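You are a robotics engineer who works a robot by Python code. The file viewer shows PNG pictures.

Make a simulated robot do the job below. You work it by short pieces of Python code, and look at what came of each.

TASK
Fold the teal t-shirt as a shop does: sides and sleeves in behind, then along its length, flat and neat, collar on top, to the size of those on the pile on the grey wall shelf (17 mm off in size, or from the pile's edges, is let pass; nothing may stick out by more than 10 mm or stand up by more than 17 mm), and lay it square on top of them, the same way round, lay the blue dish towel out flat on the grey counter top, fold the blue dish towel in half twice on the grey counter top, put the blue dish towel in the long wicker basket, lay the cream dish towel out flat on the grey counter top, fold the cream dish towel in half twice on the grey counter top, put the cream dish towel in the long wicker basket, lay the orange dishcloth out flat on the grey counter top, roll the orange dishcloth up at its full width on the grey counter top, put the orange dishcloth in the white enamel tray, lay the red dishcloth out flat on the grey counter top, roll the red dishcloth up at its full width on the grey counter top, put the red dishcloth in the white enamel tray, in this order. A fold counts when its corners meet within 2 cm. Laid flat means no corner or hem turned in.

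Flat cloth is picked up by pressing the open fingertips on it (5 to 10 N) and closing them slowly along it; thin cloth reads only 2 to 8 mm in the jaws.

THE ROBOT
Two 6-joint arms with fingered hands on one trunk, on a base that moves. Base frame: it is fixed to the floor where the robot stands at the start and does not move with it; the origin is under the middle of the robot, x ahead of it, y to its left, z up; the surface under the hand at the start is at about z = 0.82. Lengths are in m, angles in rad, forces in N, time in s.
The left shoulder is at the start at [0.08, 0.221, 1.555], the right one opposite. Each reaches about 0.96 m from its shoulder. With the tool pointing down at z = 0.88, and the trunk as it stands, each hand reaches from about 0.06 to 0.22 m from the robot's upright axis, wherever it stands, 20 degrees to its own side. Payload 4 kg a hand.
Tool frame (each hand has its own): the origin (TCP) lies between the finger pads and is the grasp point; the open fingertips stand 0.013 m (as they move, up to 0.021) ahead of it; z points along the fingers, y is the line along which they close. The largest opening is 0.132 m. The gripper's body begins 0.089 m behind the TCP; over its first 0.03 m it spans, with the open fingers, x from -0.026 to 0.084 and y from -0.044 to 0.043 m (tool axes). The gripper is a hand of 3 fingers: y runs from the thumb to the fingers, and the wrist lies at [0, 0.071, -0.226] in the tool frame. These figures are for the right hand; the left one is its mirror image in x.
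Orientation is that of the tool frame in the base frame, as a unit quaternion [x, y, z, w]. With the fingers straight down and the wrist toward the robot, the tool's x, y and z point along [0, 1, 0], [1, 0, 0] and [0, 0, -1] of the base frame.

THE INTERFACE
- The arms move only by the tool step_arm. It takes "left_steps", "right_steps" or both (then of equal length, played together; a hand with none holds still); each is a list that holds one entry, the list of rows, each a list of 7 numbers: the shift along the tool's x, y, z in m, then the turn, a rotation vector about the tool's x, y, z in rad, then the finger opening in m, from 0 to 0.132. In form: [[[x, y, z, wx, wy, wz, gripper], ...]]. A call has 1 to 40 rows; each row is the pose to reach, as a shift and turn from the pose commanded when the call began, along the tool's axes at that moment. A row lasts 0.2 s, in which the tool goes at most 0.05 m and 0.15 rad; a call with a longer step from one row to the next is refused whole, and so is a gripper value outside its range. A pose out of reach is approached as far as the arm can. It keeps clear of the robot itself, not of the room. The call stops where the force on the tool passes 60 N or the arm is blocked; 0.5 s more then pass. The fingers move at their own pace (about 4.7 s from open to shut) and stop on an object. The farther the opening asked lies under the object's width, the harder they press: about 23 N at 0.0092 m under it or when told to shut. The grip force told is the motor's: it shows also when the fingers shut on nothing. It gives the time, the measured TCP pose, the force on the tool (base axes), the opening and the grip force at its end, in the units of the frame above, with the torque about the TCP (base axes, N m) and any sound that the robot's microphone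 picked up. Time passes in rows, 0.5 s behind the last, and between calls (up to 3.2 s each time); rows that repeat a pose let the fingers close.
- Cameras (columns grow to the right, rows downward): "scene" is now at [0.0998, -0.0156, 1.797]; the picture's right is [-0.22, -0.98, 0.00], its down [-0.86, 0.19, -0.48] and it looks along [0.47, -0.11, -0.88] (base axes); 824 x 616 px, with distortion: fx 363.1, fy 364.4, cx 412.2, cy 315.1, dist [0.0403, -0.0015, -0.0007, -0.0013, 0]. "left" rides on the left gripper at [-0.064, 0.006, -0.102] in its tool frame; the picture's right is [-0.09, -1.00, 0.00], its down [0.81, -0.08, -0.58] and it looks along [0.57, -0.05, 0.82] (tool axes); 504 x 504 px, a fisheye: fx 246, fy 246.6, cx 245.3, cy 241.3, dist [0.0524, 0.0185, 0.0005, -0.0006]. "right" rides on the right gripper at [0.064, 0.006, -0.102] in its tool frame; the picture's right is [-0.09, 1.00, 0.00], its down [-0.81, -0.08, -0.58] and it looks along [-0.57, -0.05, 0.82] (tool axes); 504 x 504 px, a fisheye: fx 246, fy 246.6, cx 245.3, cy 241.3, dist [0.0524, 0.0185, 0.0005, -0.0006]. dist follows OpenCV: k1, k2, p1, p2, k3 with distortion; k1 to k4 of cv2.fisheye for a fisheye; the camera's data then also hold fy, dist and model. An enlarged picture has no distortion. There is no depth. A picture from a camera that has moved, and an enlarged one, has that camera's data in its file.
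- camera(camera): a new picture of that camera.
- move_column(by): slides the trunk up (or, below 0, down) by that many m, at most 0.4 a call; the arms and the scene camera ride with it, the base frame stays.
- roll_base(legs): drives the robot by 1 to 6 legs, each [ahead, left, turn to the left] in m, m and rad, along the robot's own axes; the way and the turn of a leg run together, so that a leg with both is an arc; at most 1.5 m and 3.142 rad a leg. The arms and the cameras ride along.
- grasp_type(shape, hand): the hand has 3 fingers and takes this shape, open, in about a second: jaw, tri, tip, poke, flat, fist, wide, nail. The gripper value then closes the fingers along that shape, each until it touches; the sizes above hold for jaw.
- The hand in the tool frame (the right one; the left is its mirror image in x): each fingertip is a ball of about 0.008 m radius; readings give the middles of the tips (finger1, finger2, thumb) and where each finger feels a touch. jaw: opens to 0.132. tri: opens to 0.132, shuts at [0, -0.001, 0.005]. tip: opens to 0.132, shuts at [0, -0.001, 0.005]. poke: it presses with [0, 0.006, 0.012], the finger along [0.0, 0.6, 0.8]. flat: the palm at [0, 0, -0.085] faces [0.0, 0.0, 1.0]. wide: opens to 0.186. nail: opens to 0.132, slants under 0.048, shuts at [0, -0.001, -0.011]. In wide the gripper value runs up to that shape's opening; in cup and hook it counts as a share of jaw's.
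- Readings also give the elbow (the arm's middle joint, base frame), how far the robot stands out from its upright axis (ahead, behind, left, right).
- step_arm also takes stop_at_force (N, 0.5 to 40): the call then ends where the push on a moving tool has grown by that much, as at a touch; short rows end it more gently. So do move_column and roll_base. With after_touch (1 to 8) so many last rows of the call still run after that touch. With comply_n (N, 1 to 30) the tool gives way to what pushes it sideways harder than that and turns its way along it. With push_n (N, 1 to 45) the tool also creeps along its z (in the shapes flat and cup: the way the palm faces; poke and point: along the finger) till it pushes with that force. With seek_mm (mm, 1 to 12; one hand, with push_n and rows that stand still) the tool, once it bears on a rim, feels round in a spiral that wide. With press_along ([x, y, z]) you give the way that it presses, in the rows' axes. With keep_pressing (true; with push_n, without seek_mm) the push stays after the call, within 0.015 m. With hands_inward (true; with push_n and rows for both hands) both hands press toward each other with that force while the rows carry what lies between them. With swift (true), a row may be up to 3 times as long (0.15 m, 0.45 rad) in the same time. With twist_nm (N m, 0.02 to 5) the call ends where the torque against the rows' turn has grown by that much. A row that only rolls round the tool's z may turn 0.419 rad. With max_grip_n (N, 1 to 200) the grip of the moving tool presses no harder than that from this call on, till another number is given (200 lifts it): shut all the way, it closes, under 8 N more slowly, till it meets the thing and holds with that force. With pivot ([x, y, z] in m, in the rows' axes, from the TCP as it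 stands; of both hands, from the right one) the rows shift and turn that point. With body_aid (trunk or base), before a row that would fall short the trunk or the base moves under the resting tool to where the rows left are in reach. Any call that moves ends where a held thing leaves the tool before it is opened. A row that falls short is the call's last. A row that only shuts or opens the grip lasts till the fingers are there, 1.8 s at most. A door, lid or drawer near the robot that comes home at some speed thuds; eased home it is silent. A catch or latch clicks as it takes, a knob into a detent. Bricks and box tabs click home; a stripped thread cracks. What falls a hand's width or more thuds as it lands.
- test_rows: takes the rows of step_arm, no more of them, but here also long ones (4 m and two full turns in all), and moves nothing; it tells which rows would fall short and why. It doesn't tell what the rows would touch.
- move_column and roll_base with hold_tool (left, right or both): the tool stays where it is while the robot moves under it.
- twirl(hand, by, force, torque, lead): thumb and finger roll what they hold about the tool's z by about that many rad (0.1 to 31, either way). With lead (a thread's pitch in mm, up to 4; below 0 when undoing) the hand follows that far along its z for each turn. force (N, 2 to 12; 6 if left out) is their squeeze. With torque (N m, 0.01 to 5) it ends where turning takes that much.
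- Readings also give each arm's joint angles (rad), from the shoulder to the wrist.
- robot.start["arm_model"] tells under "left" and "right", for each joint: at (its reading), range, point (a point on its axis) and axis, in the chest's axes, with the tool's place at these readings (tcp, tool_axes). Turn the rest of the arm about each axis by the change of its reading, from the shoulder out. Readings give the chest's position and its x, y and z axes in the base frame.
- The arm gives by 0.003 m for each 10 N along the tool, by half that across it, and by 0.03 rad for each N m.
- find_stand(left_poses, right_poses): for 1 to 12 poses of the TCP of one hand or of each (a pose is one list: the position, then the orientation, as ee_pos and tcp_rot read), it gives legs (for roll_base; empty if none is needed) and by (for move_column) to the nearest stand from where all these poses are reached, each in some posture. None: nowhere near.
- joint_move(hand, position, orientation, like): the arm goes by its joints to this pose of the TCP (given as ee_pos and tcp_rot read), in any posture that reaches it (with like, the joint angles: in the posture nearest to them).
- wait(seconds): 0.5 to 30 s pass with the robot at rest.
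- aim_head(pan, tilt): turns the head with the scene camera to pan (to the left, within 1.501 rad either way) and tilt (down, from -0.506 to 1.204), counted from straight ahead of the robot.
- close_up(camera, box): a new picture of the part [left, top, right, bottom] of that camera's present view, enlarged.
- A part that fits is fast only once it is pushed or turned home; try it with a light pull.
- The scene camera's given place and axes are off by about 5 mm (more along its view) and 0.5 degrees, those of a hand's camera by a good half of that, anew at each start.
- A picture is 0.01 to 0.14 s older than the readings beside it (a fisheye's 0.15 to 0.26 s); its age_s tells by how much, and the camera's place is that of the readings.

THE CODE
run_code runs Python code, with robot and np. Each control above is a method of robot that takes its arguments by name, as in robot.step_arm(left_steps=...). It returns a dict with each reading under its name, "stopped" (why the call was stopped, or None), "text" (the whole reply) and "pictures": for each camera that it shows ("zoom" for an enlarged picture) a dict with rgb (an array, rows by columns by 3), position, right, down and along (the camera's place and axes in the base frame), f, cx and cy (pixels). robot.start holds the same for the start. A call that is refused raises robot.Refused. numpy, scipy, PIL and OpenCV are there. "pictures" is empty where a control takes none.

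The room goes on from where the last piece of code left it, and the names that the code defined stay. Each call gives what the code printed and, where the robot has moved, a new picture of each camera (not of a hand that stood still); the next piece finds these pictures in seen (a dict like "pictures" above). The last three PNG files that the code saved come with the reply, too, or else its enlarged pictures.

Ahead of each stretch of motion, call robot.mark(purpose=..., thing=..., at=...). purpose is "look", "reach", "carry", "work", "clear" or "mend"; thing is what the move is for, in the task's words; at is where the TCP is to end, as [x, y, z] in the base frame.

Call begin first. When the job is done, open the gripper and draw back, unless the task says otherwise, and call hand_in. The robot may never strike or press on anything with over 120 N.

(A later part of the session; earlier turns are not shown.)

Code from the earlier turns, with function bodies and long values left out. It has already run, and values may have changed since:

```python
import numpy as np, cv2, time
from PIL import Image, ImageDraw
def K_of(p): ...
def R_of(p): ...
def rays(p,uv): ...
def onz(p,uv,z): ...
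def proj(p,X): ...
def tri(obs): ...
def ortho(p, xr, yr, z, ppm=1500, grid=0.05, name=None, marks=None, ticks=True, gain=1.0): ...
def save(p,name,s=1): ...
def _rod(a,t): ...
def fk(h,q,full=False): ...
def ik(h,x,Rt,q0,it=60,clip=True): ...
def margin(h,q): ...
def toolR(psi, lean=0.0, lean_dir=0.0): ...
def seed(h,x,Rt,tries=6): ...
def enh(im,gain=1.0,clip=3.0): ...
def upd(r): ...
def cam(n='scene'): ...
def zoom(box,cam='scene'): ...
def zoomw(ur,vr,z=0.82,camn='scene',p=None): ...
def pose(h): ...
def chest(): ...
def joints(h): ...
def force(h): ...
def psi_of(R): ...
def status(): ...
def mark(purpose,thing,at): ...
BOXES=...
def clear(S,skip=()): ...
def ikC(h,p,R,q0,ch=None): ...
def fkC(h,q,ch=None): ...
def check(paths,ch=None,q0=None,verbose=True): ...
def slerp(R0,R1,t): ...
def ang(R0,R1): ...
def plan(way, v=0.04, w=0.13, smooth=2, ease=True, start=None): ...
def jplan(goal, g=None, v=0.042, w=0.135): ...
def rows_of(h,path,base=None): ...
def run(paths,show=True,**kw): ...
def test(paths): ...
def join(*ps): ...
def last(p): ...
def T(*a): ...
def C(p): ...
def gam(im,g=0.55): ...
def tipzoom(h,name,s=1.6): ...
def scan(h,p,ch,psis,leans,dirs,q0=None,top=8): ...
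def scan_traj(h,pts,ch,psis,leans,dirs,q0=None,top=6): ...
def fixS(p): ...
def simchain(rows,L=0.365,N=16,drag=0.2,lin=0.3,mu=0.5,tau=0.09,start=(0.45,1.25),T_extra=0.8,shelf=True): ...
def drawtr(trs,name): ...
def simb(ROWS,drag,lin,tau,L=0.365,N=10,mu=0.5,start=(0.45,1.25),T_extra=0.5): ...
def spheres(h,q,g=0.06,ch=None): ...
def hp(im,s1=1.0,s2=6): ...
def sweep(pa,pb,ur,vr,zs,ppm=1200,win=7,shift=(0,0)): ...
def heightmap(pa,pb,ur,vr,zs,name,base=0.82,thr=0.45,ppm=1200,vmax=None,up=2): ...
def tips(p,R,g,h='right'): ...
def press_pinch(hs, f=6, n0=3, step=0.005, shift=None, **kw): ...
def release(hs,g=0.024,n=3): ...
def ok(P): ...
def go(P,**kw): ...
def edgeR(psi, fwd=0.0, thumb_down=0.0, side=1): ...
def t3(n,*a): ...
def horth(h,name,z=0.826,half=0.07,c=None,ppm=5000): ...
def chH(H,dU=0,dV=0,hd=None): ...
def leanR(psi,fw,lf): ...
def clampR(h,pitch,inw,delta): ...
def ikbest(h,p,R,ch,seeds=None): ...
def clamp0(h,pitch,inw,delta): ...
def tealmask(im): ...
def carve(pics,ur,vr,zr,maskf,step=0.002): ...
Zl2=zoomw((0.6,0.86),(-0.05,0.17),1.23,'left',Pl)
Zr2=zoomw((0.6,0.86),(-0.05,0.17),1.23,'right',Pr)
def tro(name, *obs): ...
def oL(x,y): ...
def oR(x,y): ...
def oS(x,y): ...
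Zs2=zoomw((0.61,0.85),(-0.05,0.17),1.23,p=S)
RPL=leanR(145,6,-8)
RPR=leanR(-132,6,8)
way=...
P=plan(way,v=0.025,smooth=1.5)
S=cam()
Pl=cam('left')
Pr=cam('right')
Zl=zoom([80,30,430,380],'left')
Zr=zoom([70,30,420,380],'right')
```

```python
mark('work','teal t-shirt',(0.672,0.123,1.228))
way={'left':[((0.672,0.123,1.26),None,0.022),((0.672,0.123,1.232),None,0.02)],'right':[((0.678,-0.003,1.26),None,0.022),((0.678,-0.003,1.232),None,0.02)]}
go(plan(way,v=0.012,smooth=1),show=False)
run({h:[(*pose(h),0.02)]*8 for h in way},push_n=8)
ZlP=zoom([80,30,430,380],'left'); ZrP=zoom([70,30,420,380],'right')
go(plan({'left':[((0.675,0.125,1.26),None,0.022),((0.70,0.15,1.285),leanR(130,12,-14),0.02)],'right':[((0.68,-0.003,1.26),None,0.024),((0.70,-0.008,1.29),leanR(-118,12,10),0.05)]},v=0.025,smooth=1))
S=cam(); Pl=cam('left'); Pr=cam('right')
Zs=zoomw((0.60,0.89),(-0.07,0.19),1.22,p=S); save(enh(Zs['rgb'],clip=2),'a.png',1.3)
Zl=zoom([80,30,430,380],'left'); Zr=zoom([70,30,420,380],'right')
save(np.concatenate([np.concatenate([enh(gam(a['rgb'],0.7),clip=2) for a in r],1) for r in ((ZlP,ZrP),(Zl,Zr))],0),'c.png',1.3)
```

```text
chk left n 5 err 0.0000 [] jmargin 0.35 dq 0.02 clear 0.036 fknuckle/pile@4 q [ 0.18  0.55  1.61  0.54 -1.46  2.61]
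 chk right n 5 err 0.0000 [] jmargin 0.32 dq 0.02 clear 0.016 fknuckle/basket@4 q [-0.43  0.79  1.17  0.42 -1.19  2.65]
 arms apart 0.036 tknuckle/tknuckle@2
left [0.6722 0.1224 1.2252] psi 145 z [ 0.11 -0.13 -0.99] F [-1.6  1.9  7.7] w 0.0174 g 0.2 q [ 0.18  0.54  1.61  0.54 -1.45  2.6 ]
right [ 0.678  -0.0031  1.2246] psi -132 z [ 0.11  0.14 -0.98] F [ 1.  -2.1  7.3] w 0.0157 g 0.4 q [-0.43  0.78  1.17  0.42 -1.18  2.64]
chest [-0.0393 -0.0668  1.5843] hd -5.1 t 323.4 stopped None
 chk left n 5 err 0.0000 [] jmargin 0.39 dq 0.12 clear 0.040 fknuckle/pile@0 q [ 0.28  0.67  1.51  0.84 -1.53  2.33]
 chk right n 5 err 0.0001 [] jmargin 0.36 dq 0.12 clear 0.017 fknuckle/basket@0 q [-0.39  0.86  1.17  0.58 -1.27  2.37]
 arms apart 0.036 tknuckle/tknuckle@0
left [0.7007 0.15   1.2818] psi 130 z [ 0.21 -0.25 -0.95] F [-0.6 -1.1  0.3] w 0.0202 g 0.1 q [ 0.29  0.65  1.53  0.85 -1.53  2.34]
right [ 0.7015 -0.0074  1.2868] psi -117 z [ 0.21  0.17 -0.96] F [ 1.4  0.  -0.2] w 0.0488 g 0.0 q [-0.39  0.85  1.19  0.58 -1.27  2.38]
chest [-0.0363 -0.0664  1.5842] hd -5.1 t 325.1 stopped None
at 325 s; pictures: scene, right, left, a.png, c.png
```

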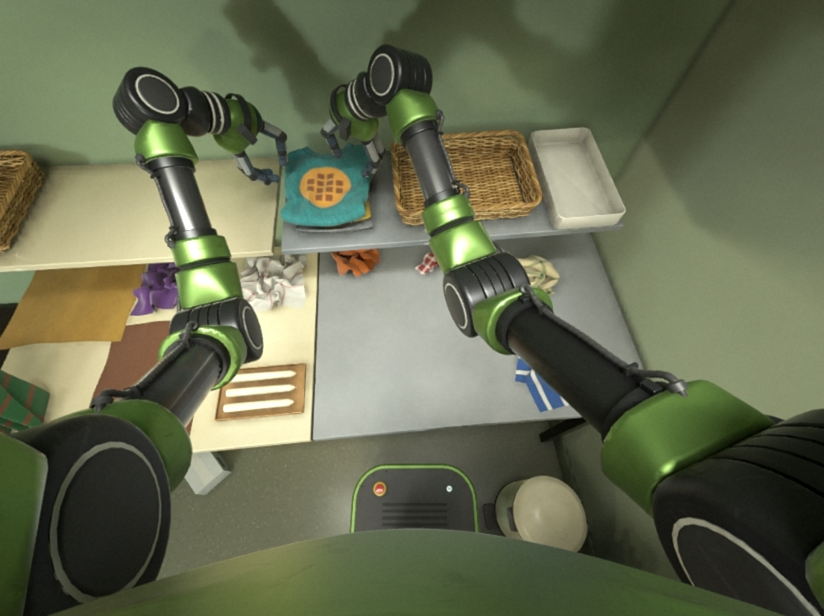

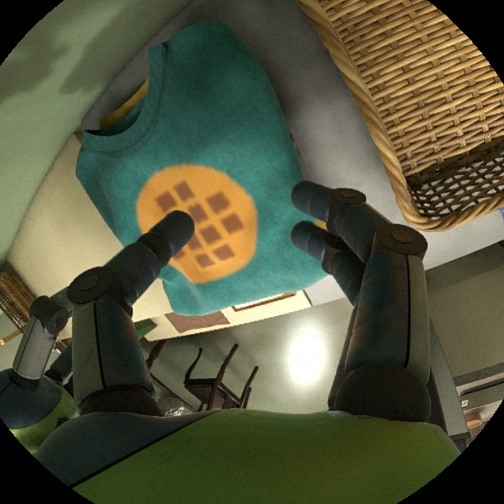

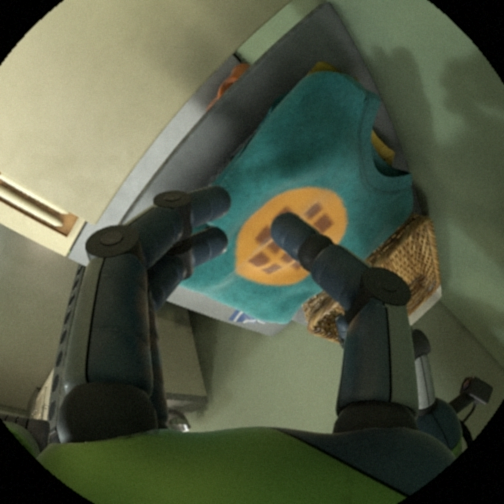

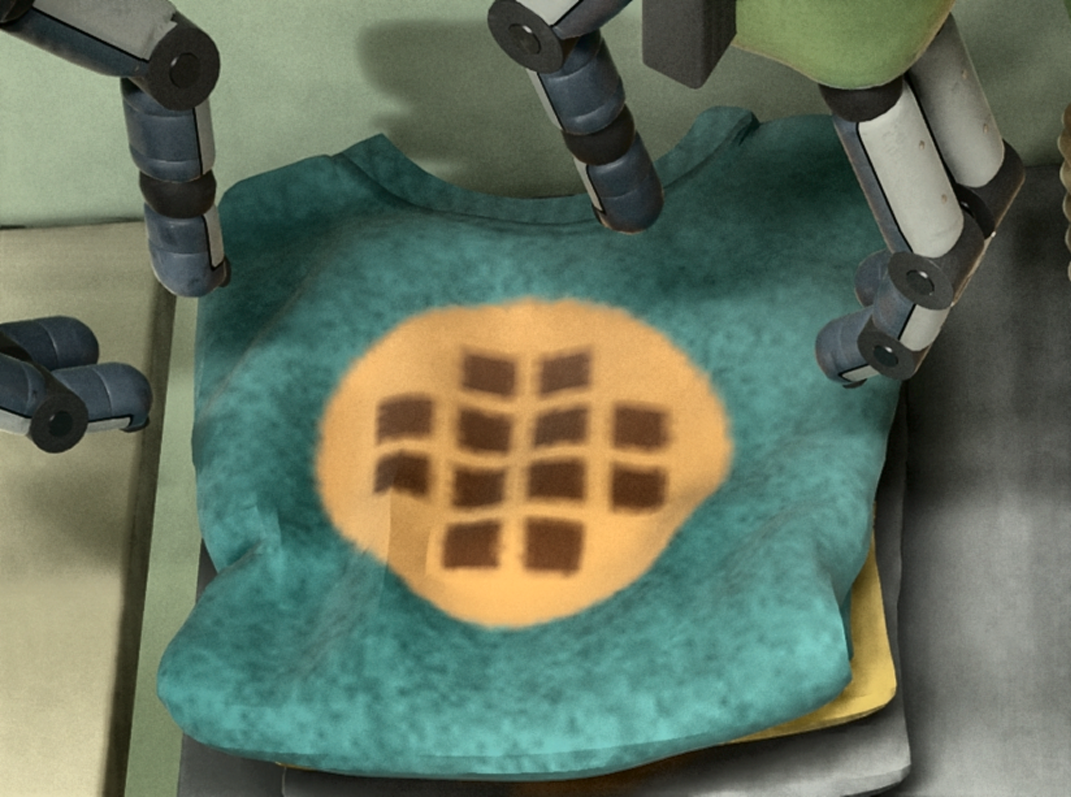

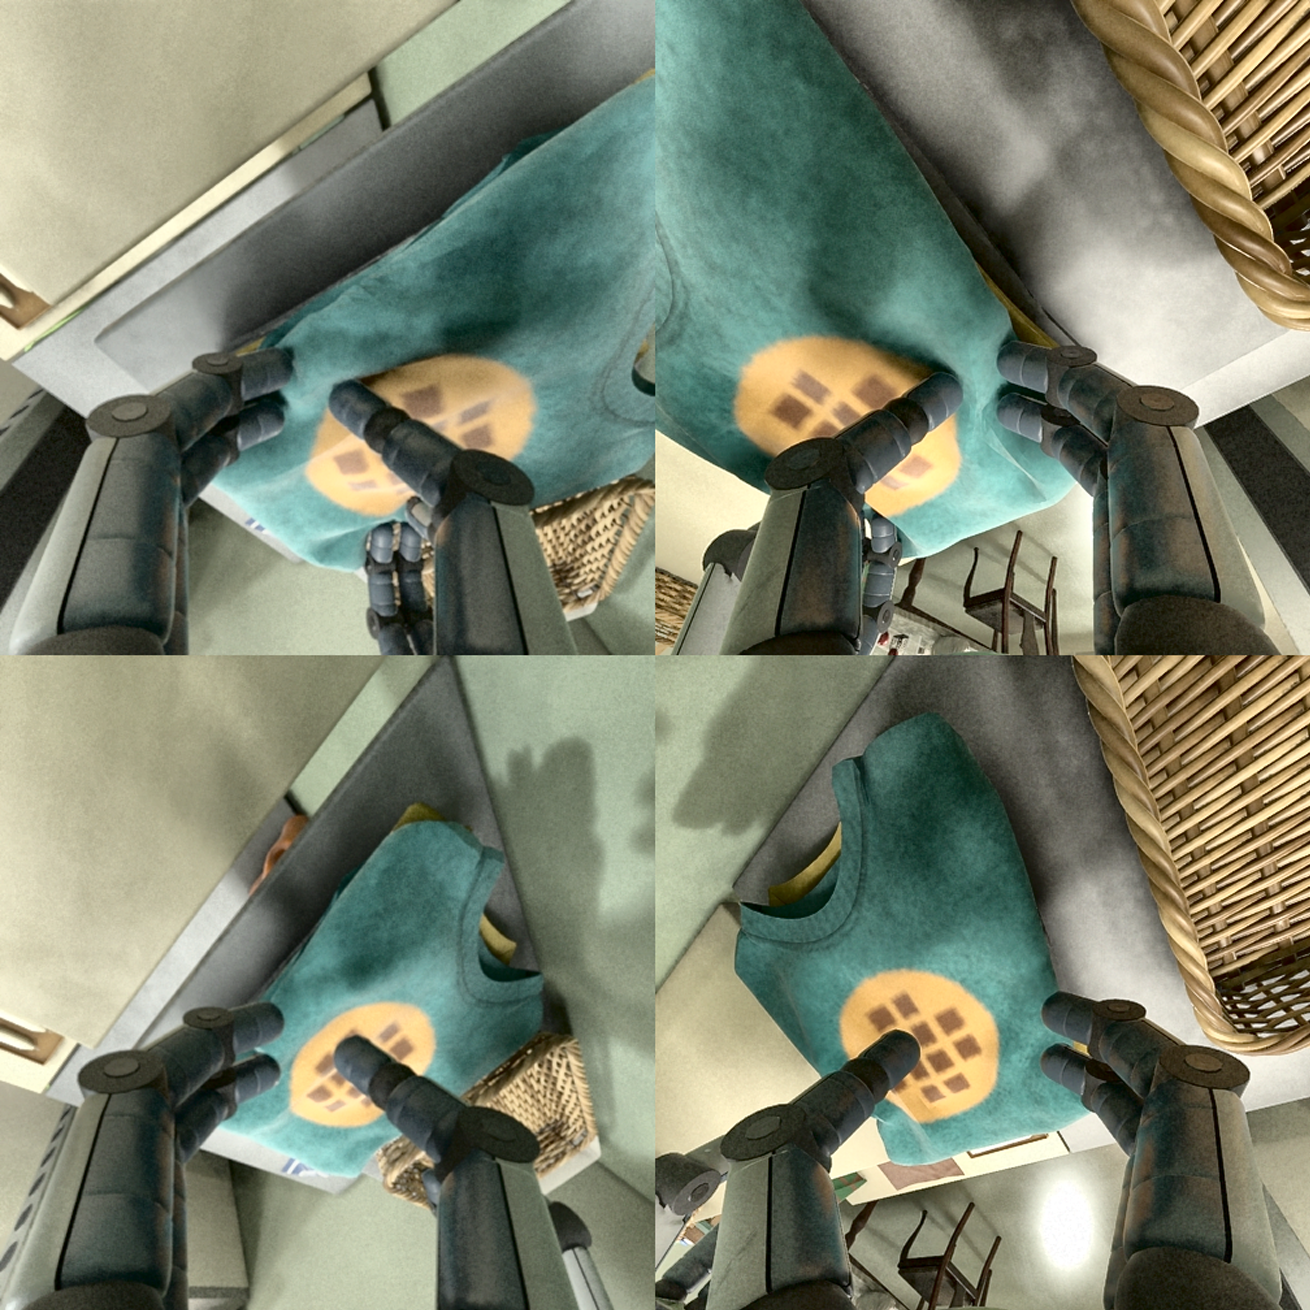

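```python
def three(z=1.226,ur=(0.58,0.88),vr=(-0.08,0.19),ppm=2000,name='a.png',fresh=True):
    global S,Pl,Pr,Zs,Zl,Zr,OR
    if fresh:
        S=cam(); Pl=cam('left'); Pr=cam('right')
    Zs=zoomw(ur,vr,z,p=S); OR=dict(z=z,ur=ur,vr=vr,ppm=ppm)
    ims=[]
    for p,gn in ((Pl,1.3),(Zs,1.2),(Pr,1.3)):
        ortho(p,ur,vr,z,ppm,grid=0.02,name='/tmp/o.png',gain=gn); ims.append(np.array(Image.open('/tmp/o.png').convert('RGB')))
    OR['W']=ims[0].shape[1]; save(np.concatenate(ims,1),name); print('cams',Pl['position'].round(3),Pr['position'].round(3),'W',OR['W'])
def o3(x,y):
    k=int(x//OR['W']); x=x-k*OR['W']; return ((Pl,S,Pr)[k],(OR['ur'][1]-y/OR['ppm'],OR['vr'][1]-x/OR['ppm']),OR['z'])
three()
Zl2=zoomw((0.6,0.84),(-0.05,0.17),1.23,'left',Pl); Zr2=zoomw((0.6,0.84),(-0.05,0.17),1.23,'right',Pr)
heightmap(Zs,Zl2,(0.59,0.85),(-0.06,0.17),np.arange(1.20,1.28,0.001),'b.png',base=1.202,ppm=1300,thr=0.3)
heightmap(Zs,Zr2,(0.59,0.85),(-0.06,0.17),np.arange(1.20,1.28,0.001),'c.png',base=1.202,ppm=1300,thr=0.3)
```

```text
cams [0.725 0.22  1.376] [ 0.733 -0.061  1.39 ] W 540
shift 0.002 median z 1.234
shift 0.004 median z 1.232
at 325 s; pictures: a.png, b.png, c.png
```

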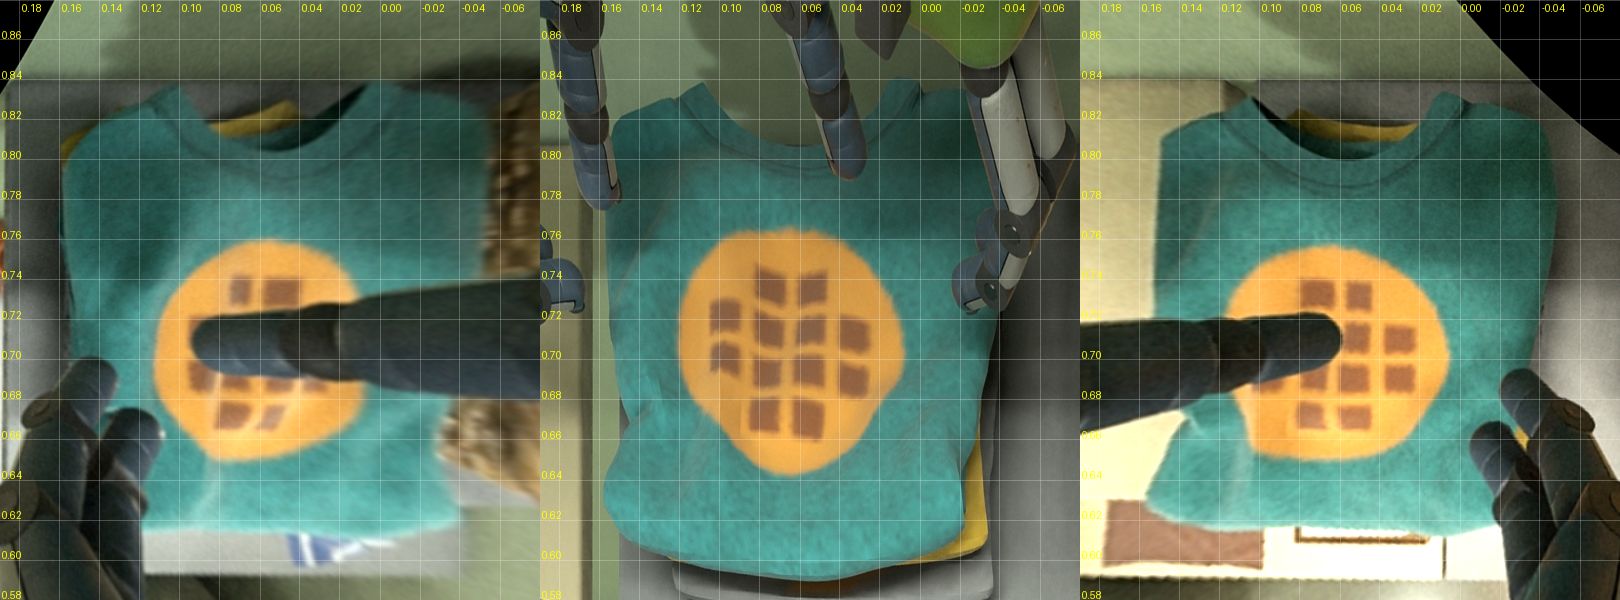

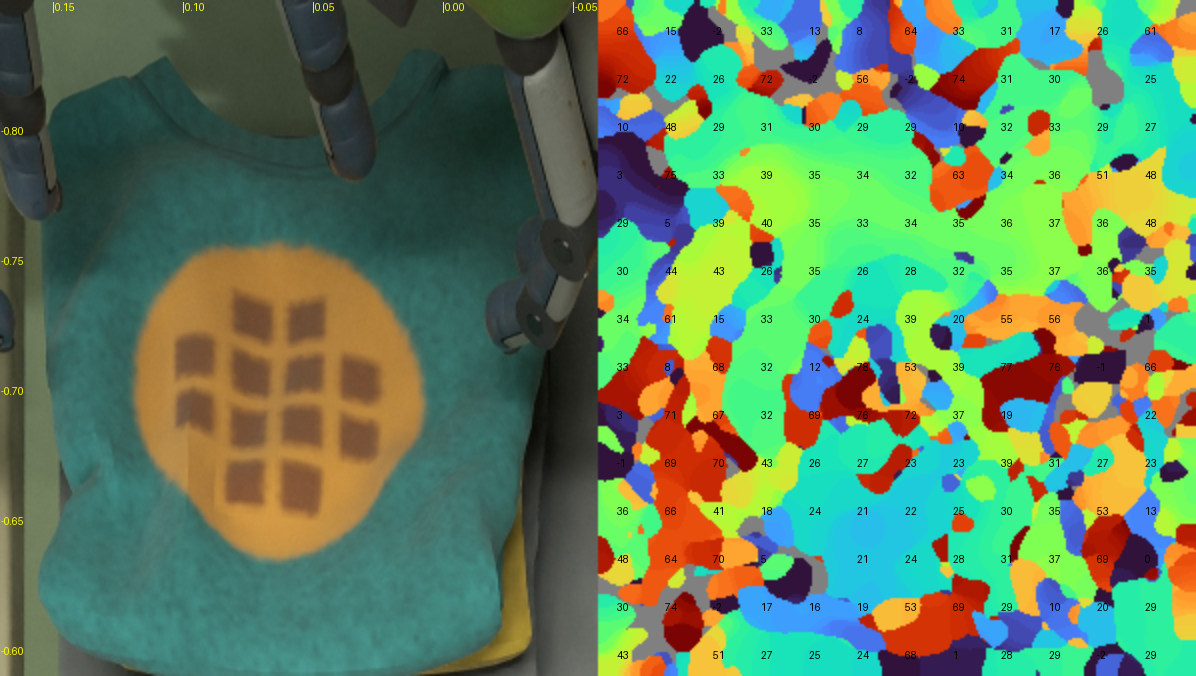

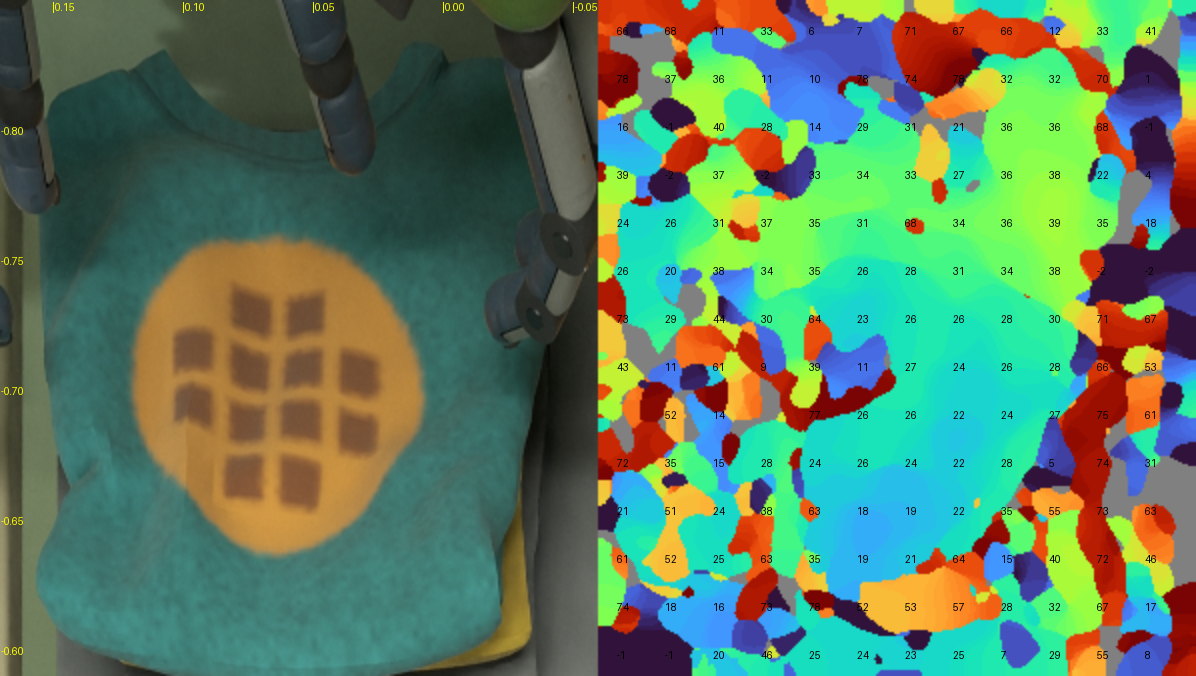

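```python
BOXES['basket']=([0.60,-0.41,1.17],[0.86,-0.085,1.238])
def tcp_from_fingers(f,R,g): return np.array(f)-R@np.array([0,g/2+0.008,0.005])
def tcp_from_thumb(t,R,g): return np.array(t)-R@np.array([0,-g/2-0.009,0.004])
RR=leanR(-96,16,9); RL=leanR(100,16,-30)
gR=0.10; gL=0.03
fR=np.array([0.783,-0.058,1.216]); pR=tcp_from_fingers(fR,RR,gR); thR=tips(pR,RR,gR)[2]
fL=np.array([0.778,0.170,1.216]); pL=tcp_from_fingers(fL,RL,gL)
print('R',[t.round(3) for t in tips(pR,RR,gR)],'L',[t.round(3) for t in tips(pL,RL,gL)])
way={'right':[(pR+[-0.005,0,0.045],RR,gR),(pR,RR,gR)],'left':[(pL+[-0.005,0.015,0.045],RL,gL),(pL+[0,0.012,0],RL,gL)]}
P=plan(way,v=[0.022,0.012],smooth=1.2); r_=check(P); print(ok(P))
print([ (p.round(3),r,n) for p,r,n in spheres('right',r_['right']['q'],gR)[-6:]])
```

```text
R [array([ 0.795, -0.059,  1.219]), array([ 0.771, -0.057,  1.213]), array([0.792, 0.057, 1.238])] L [array([0.766, 0.167, 1.214]), array([0.79 , 0.173, 1.218]), array([0.782, 0.131, 1.242])]
 chk right n 10 err 0.0184 [5, 6, 7, 8, 9] jmargin 0.32 dq 0.33 clear -0.005 fknuckle/basket@9 q [-0.35  1.1   0.55  0.78 -1.14  1.71]
 chk left n 10 err 0.0001 [] jmargin 0.39 dq 0.21 clear 0.035 fknuckle/shelf2@9 q [ 0.37  1.01  0.57  1.27 -1.57  1.4 ]
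 arms apart 0.040 tknuckle/tknuckle@3
right hand would fall short: row 6, 7, 8, 9, 10 (row 6: the arm is stretched; short by 0.008 m and 0.017 rad; no clear posture reaches the last pose from here; it does with the base 0.1 m ahead and 0.0 to the left; it does with the tool turned by [0.105, -0.506, -0.105] rad about the base axes; with body_aid the robot looks for a place from which the rows are in reach)
left fingertips at the last pose, as now bent (base frame): [[0.702, 0.403, 1.221], [0.682, 0.391, 1.217], [0.704, 0.369, 1.239]
False
[(array([ 0.795, -0.042,  1.352]), 0.022, 'cam'), (array([ 0.74 , -0.079,  1.282]), 0.022, 'fing'), (array([0.752, 0.038, 1.302]), 0.016, 'thumb'), (array([0.763, 0.059, 1.275]), 0.012, 'tknuckle'), (array([ 0.759, -0.093,  1.252]), 0.012, 'fknuckle'), (array([ 0.736, -0.09 ,  1.245]), 0.012, 'fknuckle')]
at 325 s; pictures: scene
```

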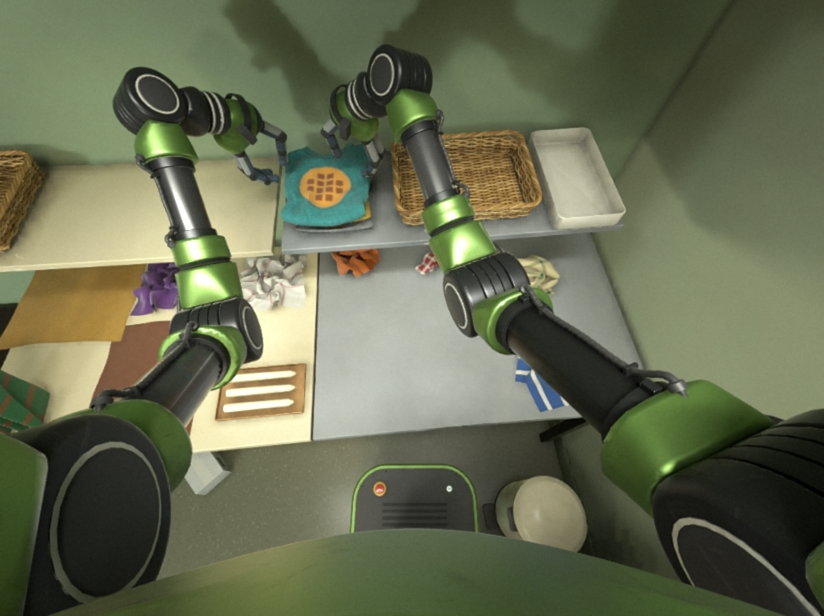

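```python
RR=leanR(-96,25,5); RL=leanR(100,20,-30)
gR=0.10
fR=np.array([0.780,-0.057,1.228]); pR=tcp_from_fingers(fR,RR,gR); thR=tips(pR,RR,gR)[2]
pL=tcp_from_fingers(fL,RL,gL)
print('R',[t.round(3) for t in tips(pR,RR,gR)],'L',[t.round(3) for t in tips(pL,RL,gL)])
way={'right':[(pR+[-0.005,0,0.04],RR,gR),(pR,RR,gR)],'left':[(pL+[-0.005,0.015,0.045],RL,gL),(pL+[0,0.006,0],RL,gL)]}
P=plan(way,v=[0.022,0.012],smooth=1.2); r_=check(P); print(ok(P))
print([ (p.round(3),r,n) for p,r,n in spheres('right',r_['right']['q'],gR)[-6:]])
# the tuck
RR2=leanR(-96,25,11); g2=0.068
pR2=tcp_from_fingers([0.780,-0.026,1.219],RR2,g2); print('R2',[t.round(3) for t in tips(pR2,RR2,g2)])
pL2=tcp_from_fingers([0.778,0.153,1.217],RL,gL)
P2=plan({'right':[(pR2,RR2,g2)],'left':[(pL2,RL,gL)]},v=0.003,smooth=1,start=last(P)); r2=check(P2,q0={h:r_[h]['q'] for h in P})
```

```text
R [array([ 0.791, -0.058,  1.233]), array([ 0.769, -0.056,  1.223]), array([0.788, 0.059, 1.244])] L [array([0.767, 0.167, 1.213]), array([0.789, 0.173, 1.219]), array([0.781, 0.131, 1.242])]
 chk right n 10 err 0.0001 [] jmargin 0.55 dq 0.13 clear 0.003 fknuckle/basket@9 q [-0.39  1.08  0.59  0.71 -1.04  1.65]
 chk left n 10 err 0.0001 [] jmargin 0.41 dq 0.18 clear 0.033 fknuckle/shelf2@9 q [ 0.37  0.92  0.74  1.29 -1.56  1.41]
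 arms apart 0.027 tknuckle/tknuckle@9
True
[(array([ 0.797, -0.023,  1.362]), 0.022, 'cam'), (array([ 0.752, -0.065,  1.286]), 0.022, 'fing'), (array([0.761, 0.054, 1.302]), 0.016, 'thumb'), (array([0.776, 0.074, 1.275]), 0.012, 'tknuckle'), (array([ 0.775, -0.08 ,  1.26 ]), 0.012, 'fknuckle'), (array([ 0.754, -0.077,  1.25 ]), 0.012, 'fknuckle')]
R2 [array([ 0.791, -0.028,  1.224]), array([ 0.769, -0.024,  1.214]), array([0.784, 0.056, 1.239])]
 chk right n 9 err 0.0001 [] jmargin 0.53 dq 0.02 clear 0.003 fknuckle/basket@0 q [-0.38  1.07  0.56  0.84 -1.01  1.57]
 chk left n 9 err 0.0000 [] jmargin 0.45 dq 0.01 clear 0.033 fknuckle/shelf2@0 q [ 0.33  0.89  0.79  1.29 -1.53  1.45]
 arms apart 0.004 tknuckle/tknuckle@8
at 325 s; pictures: scene
```

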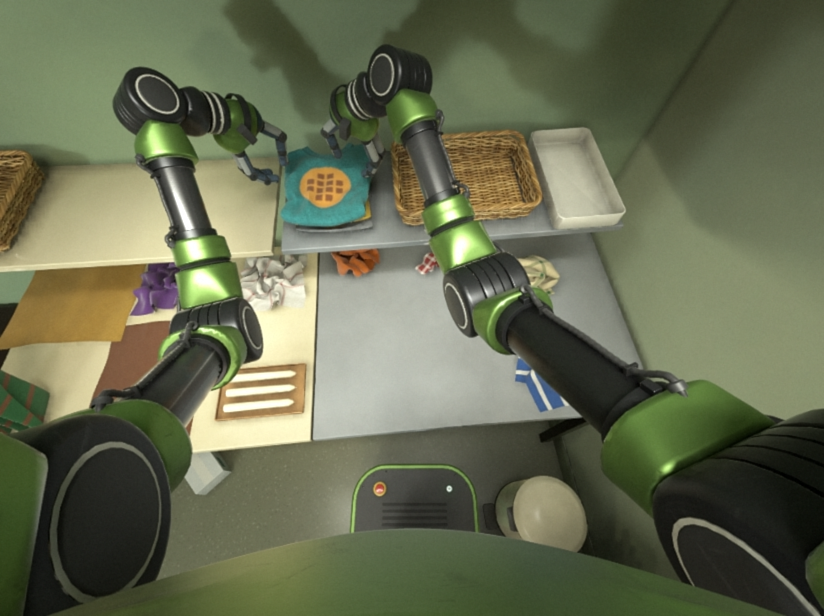

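```python
RL=leanR(100,20,-36); gL=0.016; pL=tcp_from_fingers(fL,RL,gL)
mark('work','teal t-shirt',pR)
way={'right':[(pR+[-0.005,0,0.04],RR,gR),(pR+[0,0,0.002],RR,gR)],'left':[(pL+[-0.005,0.02,0.045],RL,gL),(pL+[0,0.012,0],RL,gL)]}
P=plan(way,v=[0.018,0.012],smooth=1.2); go(P,minclear=0.002)
S=cam(); Zs=zoomw((0.68,0.89),(-0.11,0.21),1.23,p=S); save(enh(Zs['rgb'],clip=2),'a.png',1.3)
```

```text
chk right n 10 err 0.0001 [] jmargin 0.56 dq 0.13 clear 0.004 fknuckle/basket@9 q [-0.39  1.08  0.59  0.7  -1.05  1.65]
 chk left n 10 err 0.0001 [] jmargin 0.39 dq 0.21 clear 0.026 fknuckle/shelf2@9 q [ 0.41  1.    0.52  1.39 -1.58  1.29]
 arms apart 0.047 tknuckle/tknuckle@1
left [0.779  0.1725 1.2284] psi 94 z [ 0.31 -0.58 -0.75] F [-0.4 -1.4  0.4] w 0.0171 g 0.0 q [ 0.41  0.99  0.54  1.39 -1.59  1.3 ]
right [ 0.7822 -0.0004  1.2415] psi -95 z [ 0.42  0.09 -0.9 ] F [ 0.9  0.9 -0.3] w 0.0989 g 0.1 q [-0.39  1.05  0.65  0.69 -1.07  1.68]
chest [-0.0356 -0.0659  1.5842] hd -5.1 t 328.5 stopped None
at 328 s; pictures: scene, right, left, a.png
```

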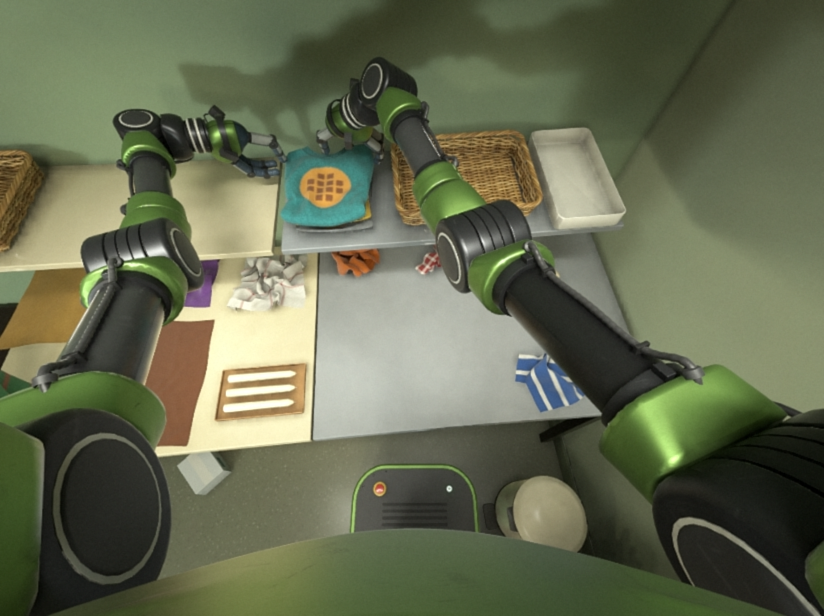

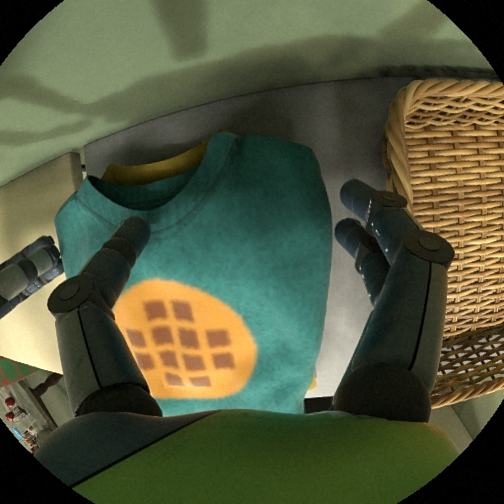

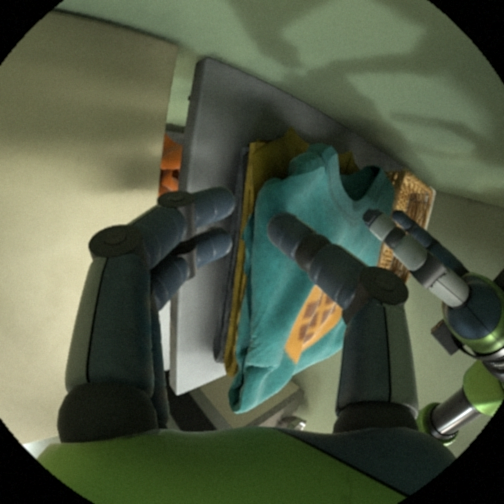

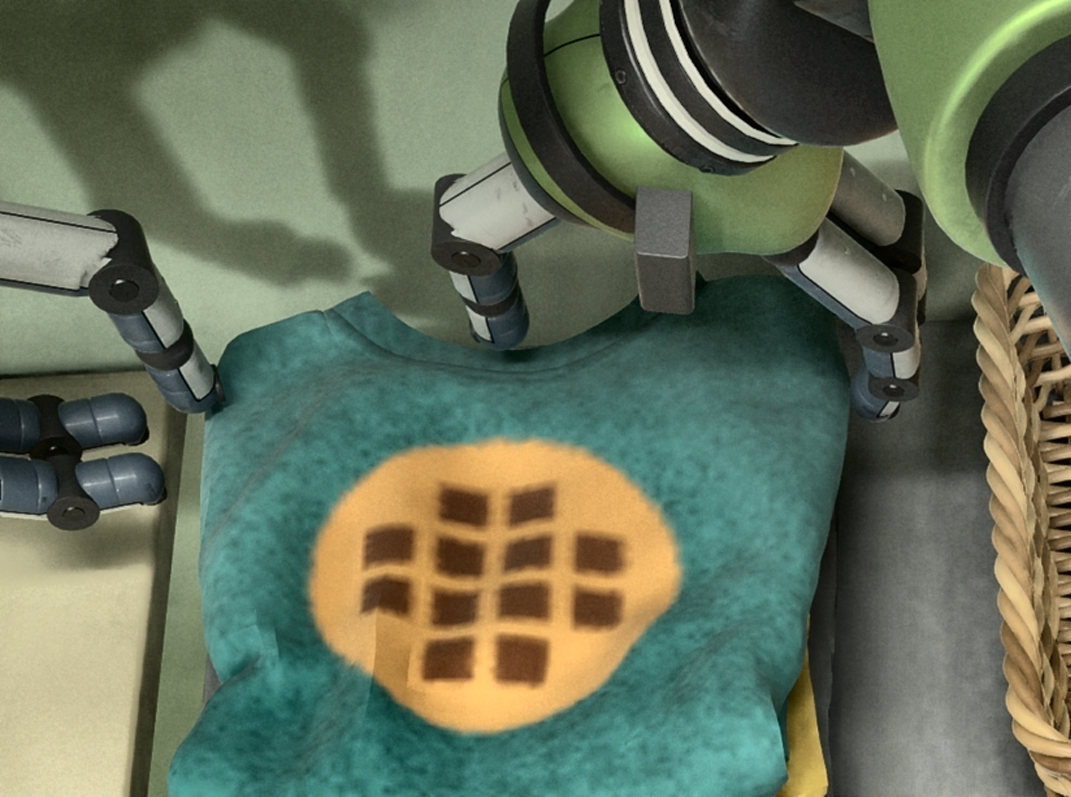

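```python
RR1=leanR(-96,25,9); pR1=tcp_from_fingers([0.780,-0.053,1.221],RR1,0.097)
pR2=tcp_from_fingers([0.780,-0.024,1.219],RR2,g2)
pL1=tcp_from_fingers([0.778,0.168,1.216],RL,gL); pL2=tcp_from_fingers([0.778,0.152,1.216],RL,gL)
mark('work','teal t-shirt',pR2)
P=plan({'right':[(pR1,RR1,0.097),(pR2,RR2,g2)],'left':[(pL1,RL,gL),(pL2,RL,gL)]},v=[0.007,0.0025],smooth=1)
go(P,minclear=-0.004)
S=cam(); Zs=zoomw((0.68,0.89),(-0.11,0.21),1.23,p=S); save(enh(Zs['rgb'],clip=2),'a.png',1.3)
```

```text
chk right n 10 err 0.0000 [] jmargin 0.53 dq 0.04 clear -0.001 fknuckle/basket@2 q [-0.38  1.07  0.56  0.84 -1.01  1.57]
 chk left n 10 err 0.0001 [] jmargin 0.43 dq 0.05 clear 0.025 fknuckle/shelf2@0 q [ 0.36  0.93  0.65  1.39 -1.55  1.36]
 arms apart 0.015 tknuckle/tknuckle@9
left [0.7747 0.1414 1.2313] psi 94 z [ 0.32 -0.57 -0.76] F [-0.5 -1.9  0.2] w 0.0171 g 0.0 q [ 0.36  0.9   0.72  1.39 -1.57  1.4 ]
right [0.7797 0.0155 1.233 ] psi -93 z [ 0.42  0.18 -0.89] F [0.4 0.3 0.4] w 0.0682 g 0.1 q [-0.38  1.05  0.61  0.82 -1.03  1.6 ]
chest [-0.0356 -0.0661  1.5842] hd -5.1 t 331.7 stopped None
at 332 s; pictures: scene, right, left, a.png
```

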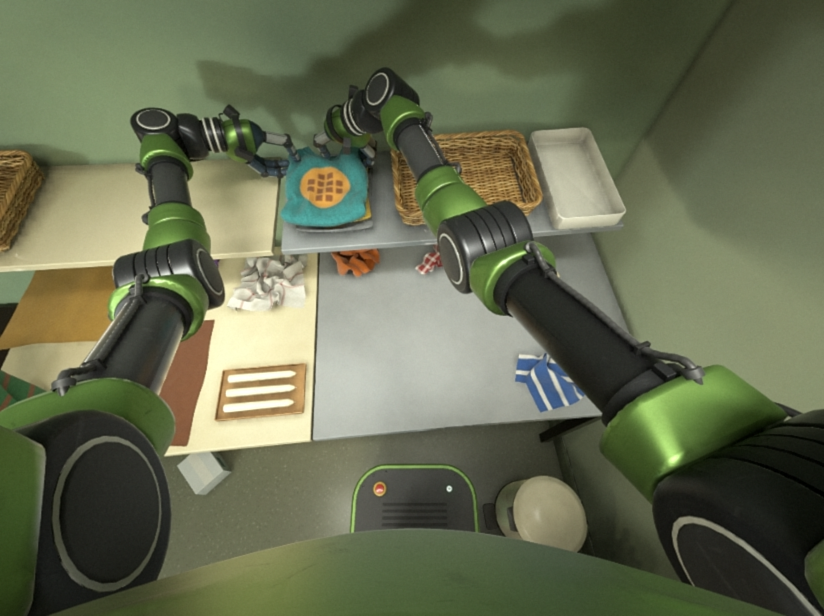

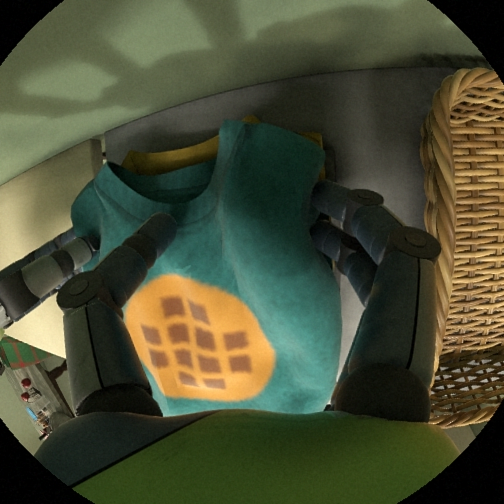

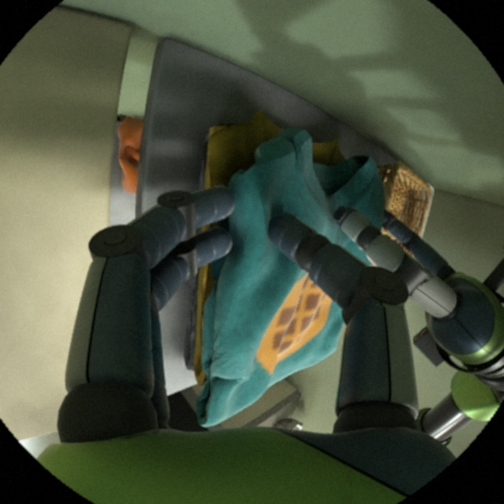

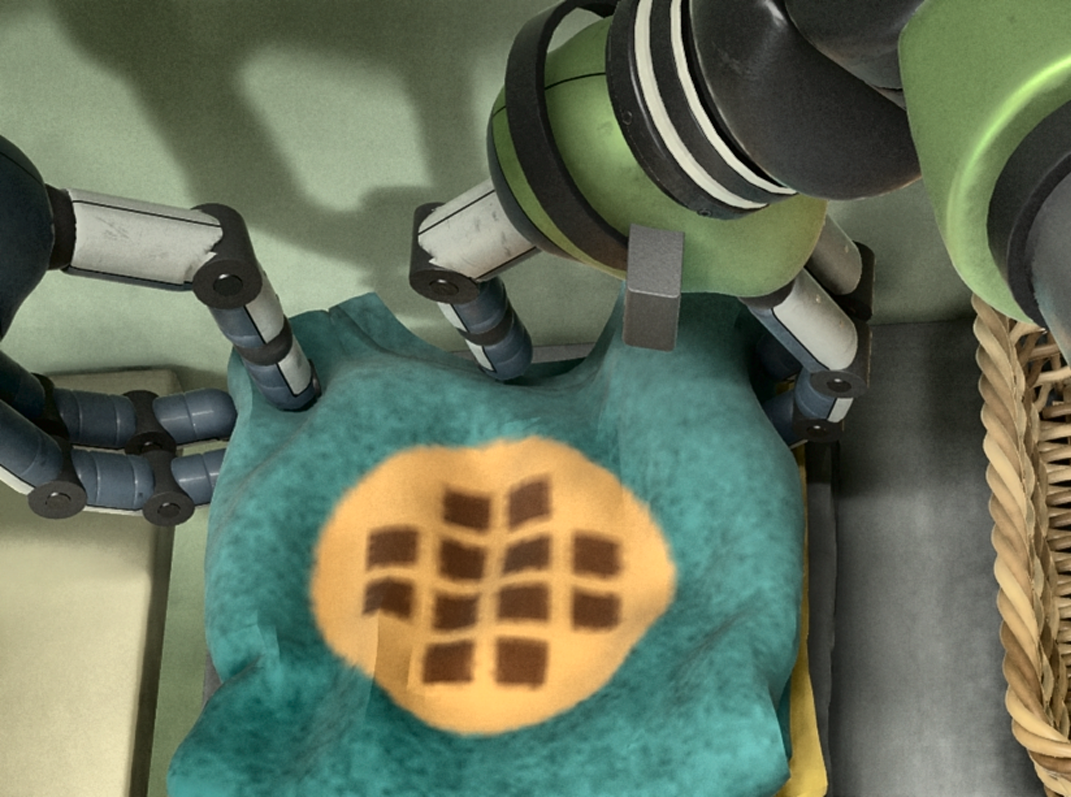

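```python
mark('clear','teal t-shirt',(0.70,0.0,1.30))
pR3=tcp_from_fingers([0.780,-0.046,1.224],RR2,0.09); pL3=tcp_from_fingers([0.778,0.170,1.22],RL,gL)
P=plan({'right':[(pR3,RR2,0.09),(pR3+[-0.01,0,0.04],RR2,0.085),((0.68,-0.01,1.305),leanR(-115,22,12),0.05)],
        'left':[(pL3,RL,gL),(pL3+[-0.01,0.004,0.04],RL,gL),((0.68,0.15,1.30),leanR(118,20,-22),0.03)]},v=[0.005,0.015,0.03],smooth=1.2)
go(P,minclear=-0.002)
three(z=1.228)
save(enh(Zs['rgb'],clip=2),'b.png',1.3)
```

```text
chk right n 12 err 0.0001 [] jmargin 0.54 dq 0.20 clear 0.005 fknuckle/basket@4 q [-0.4   0.71  1.46  0.59 -1.25  2.3 ]
 chk left n 12 err 0.0001 [] jmargin 0.40 dq 0.26 clear 0.028 fknuckle/shelf2@0 q [ 0.36  0.58  1.62  1.1  -1.56  2.13]
 arms apart 0.017 tknuckle/tknuckle@0
left [0.6797 0.1498 1.3003] psi 116 z [ 0.34 -0.37 -0.86] F [-0.2 -1.4  0.3] w 0.0294 g 0.2 q [ 0.36  0.57  1.64  1.11 -1.55  2.14]
right [ 0.6793 -0.0095  1.3048] psi -112 z [ 0.37  0.21 -0.91] F [1.4 0.3 0. ] w 0.0493 g 0.0 q [-0.4   0.7   1.47  0.58 -1.25  2.31]
chest [-0.0363 -0.0662  1.5842] hd -5.1 t 334.7 stopped None
cams [0.698 0.224 1.393] [ 0.693 -0.065  1.41 ] W 540
at 335 s; pictures: scene, right, left, o.png, a.png, b.png
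```

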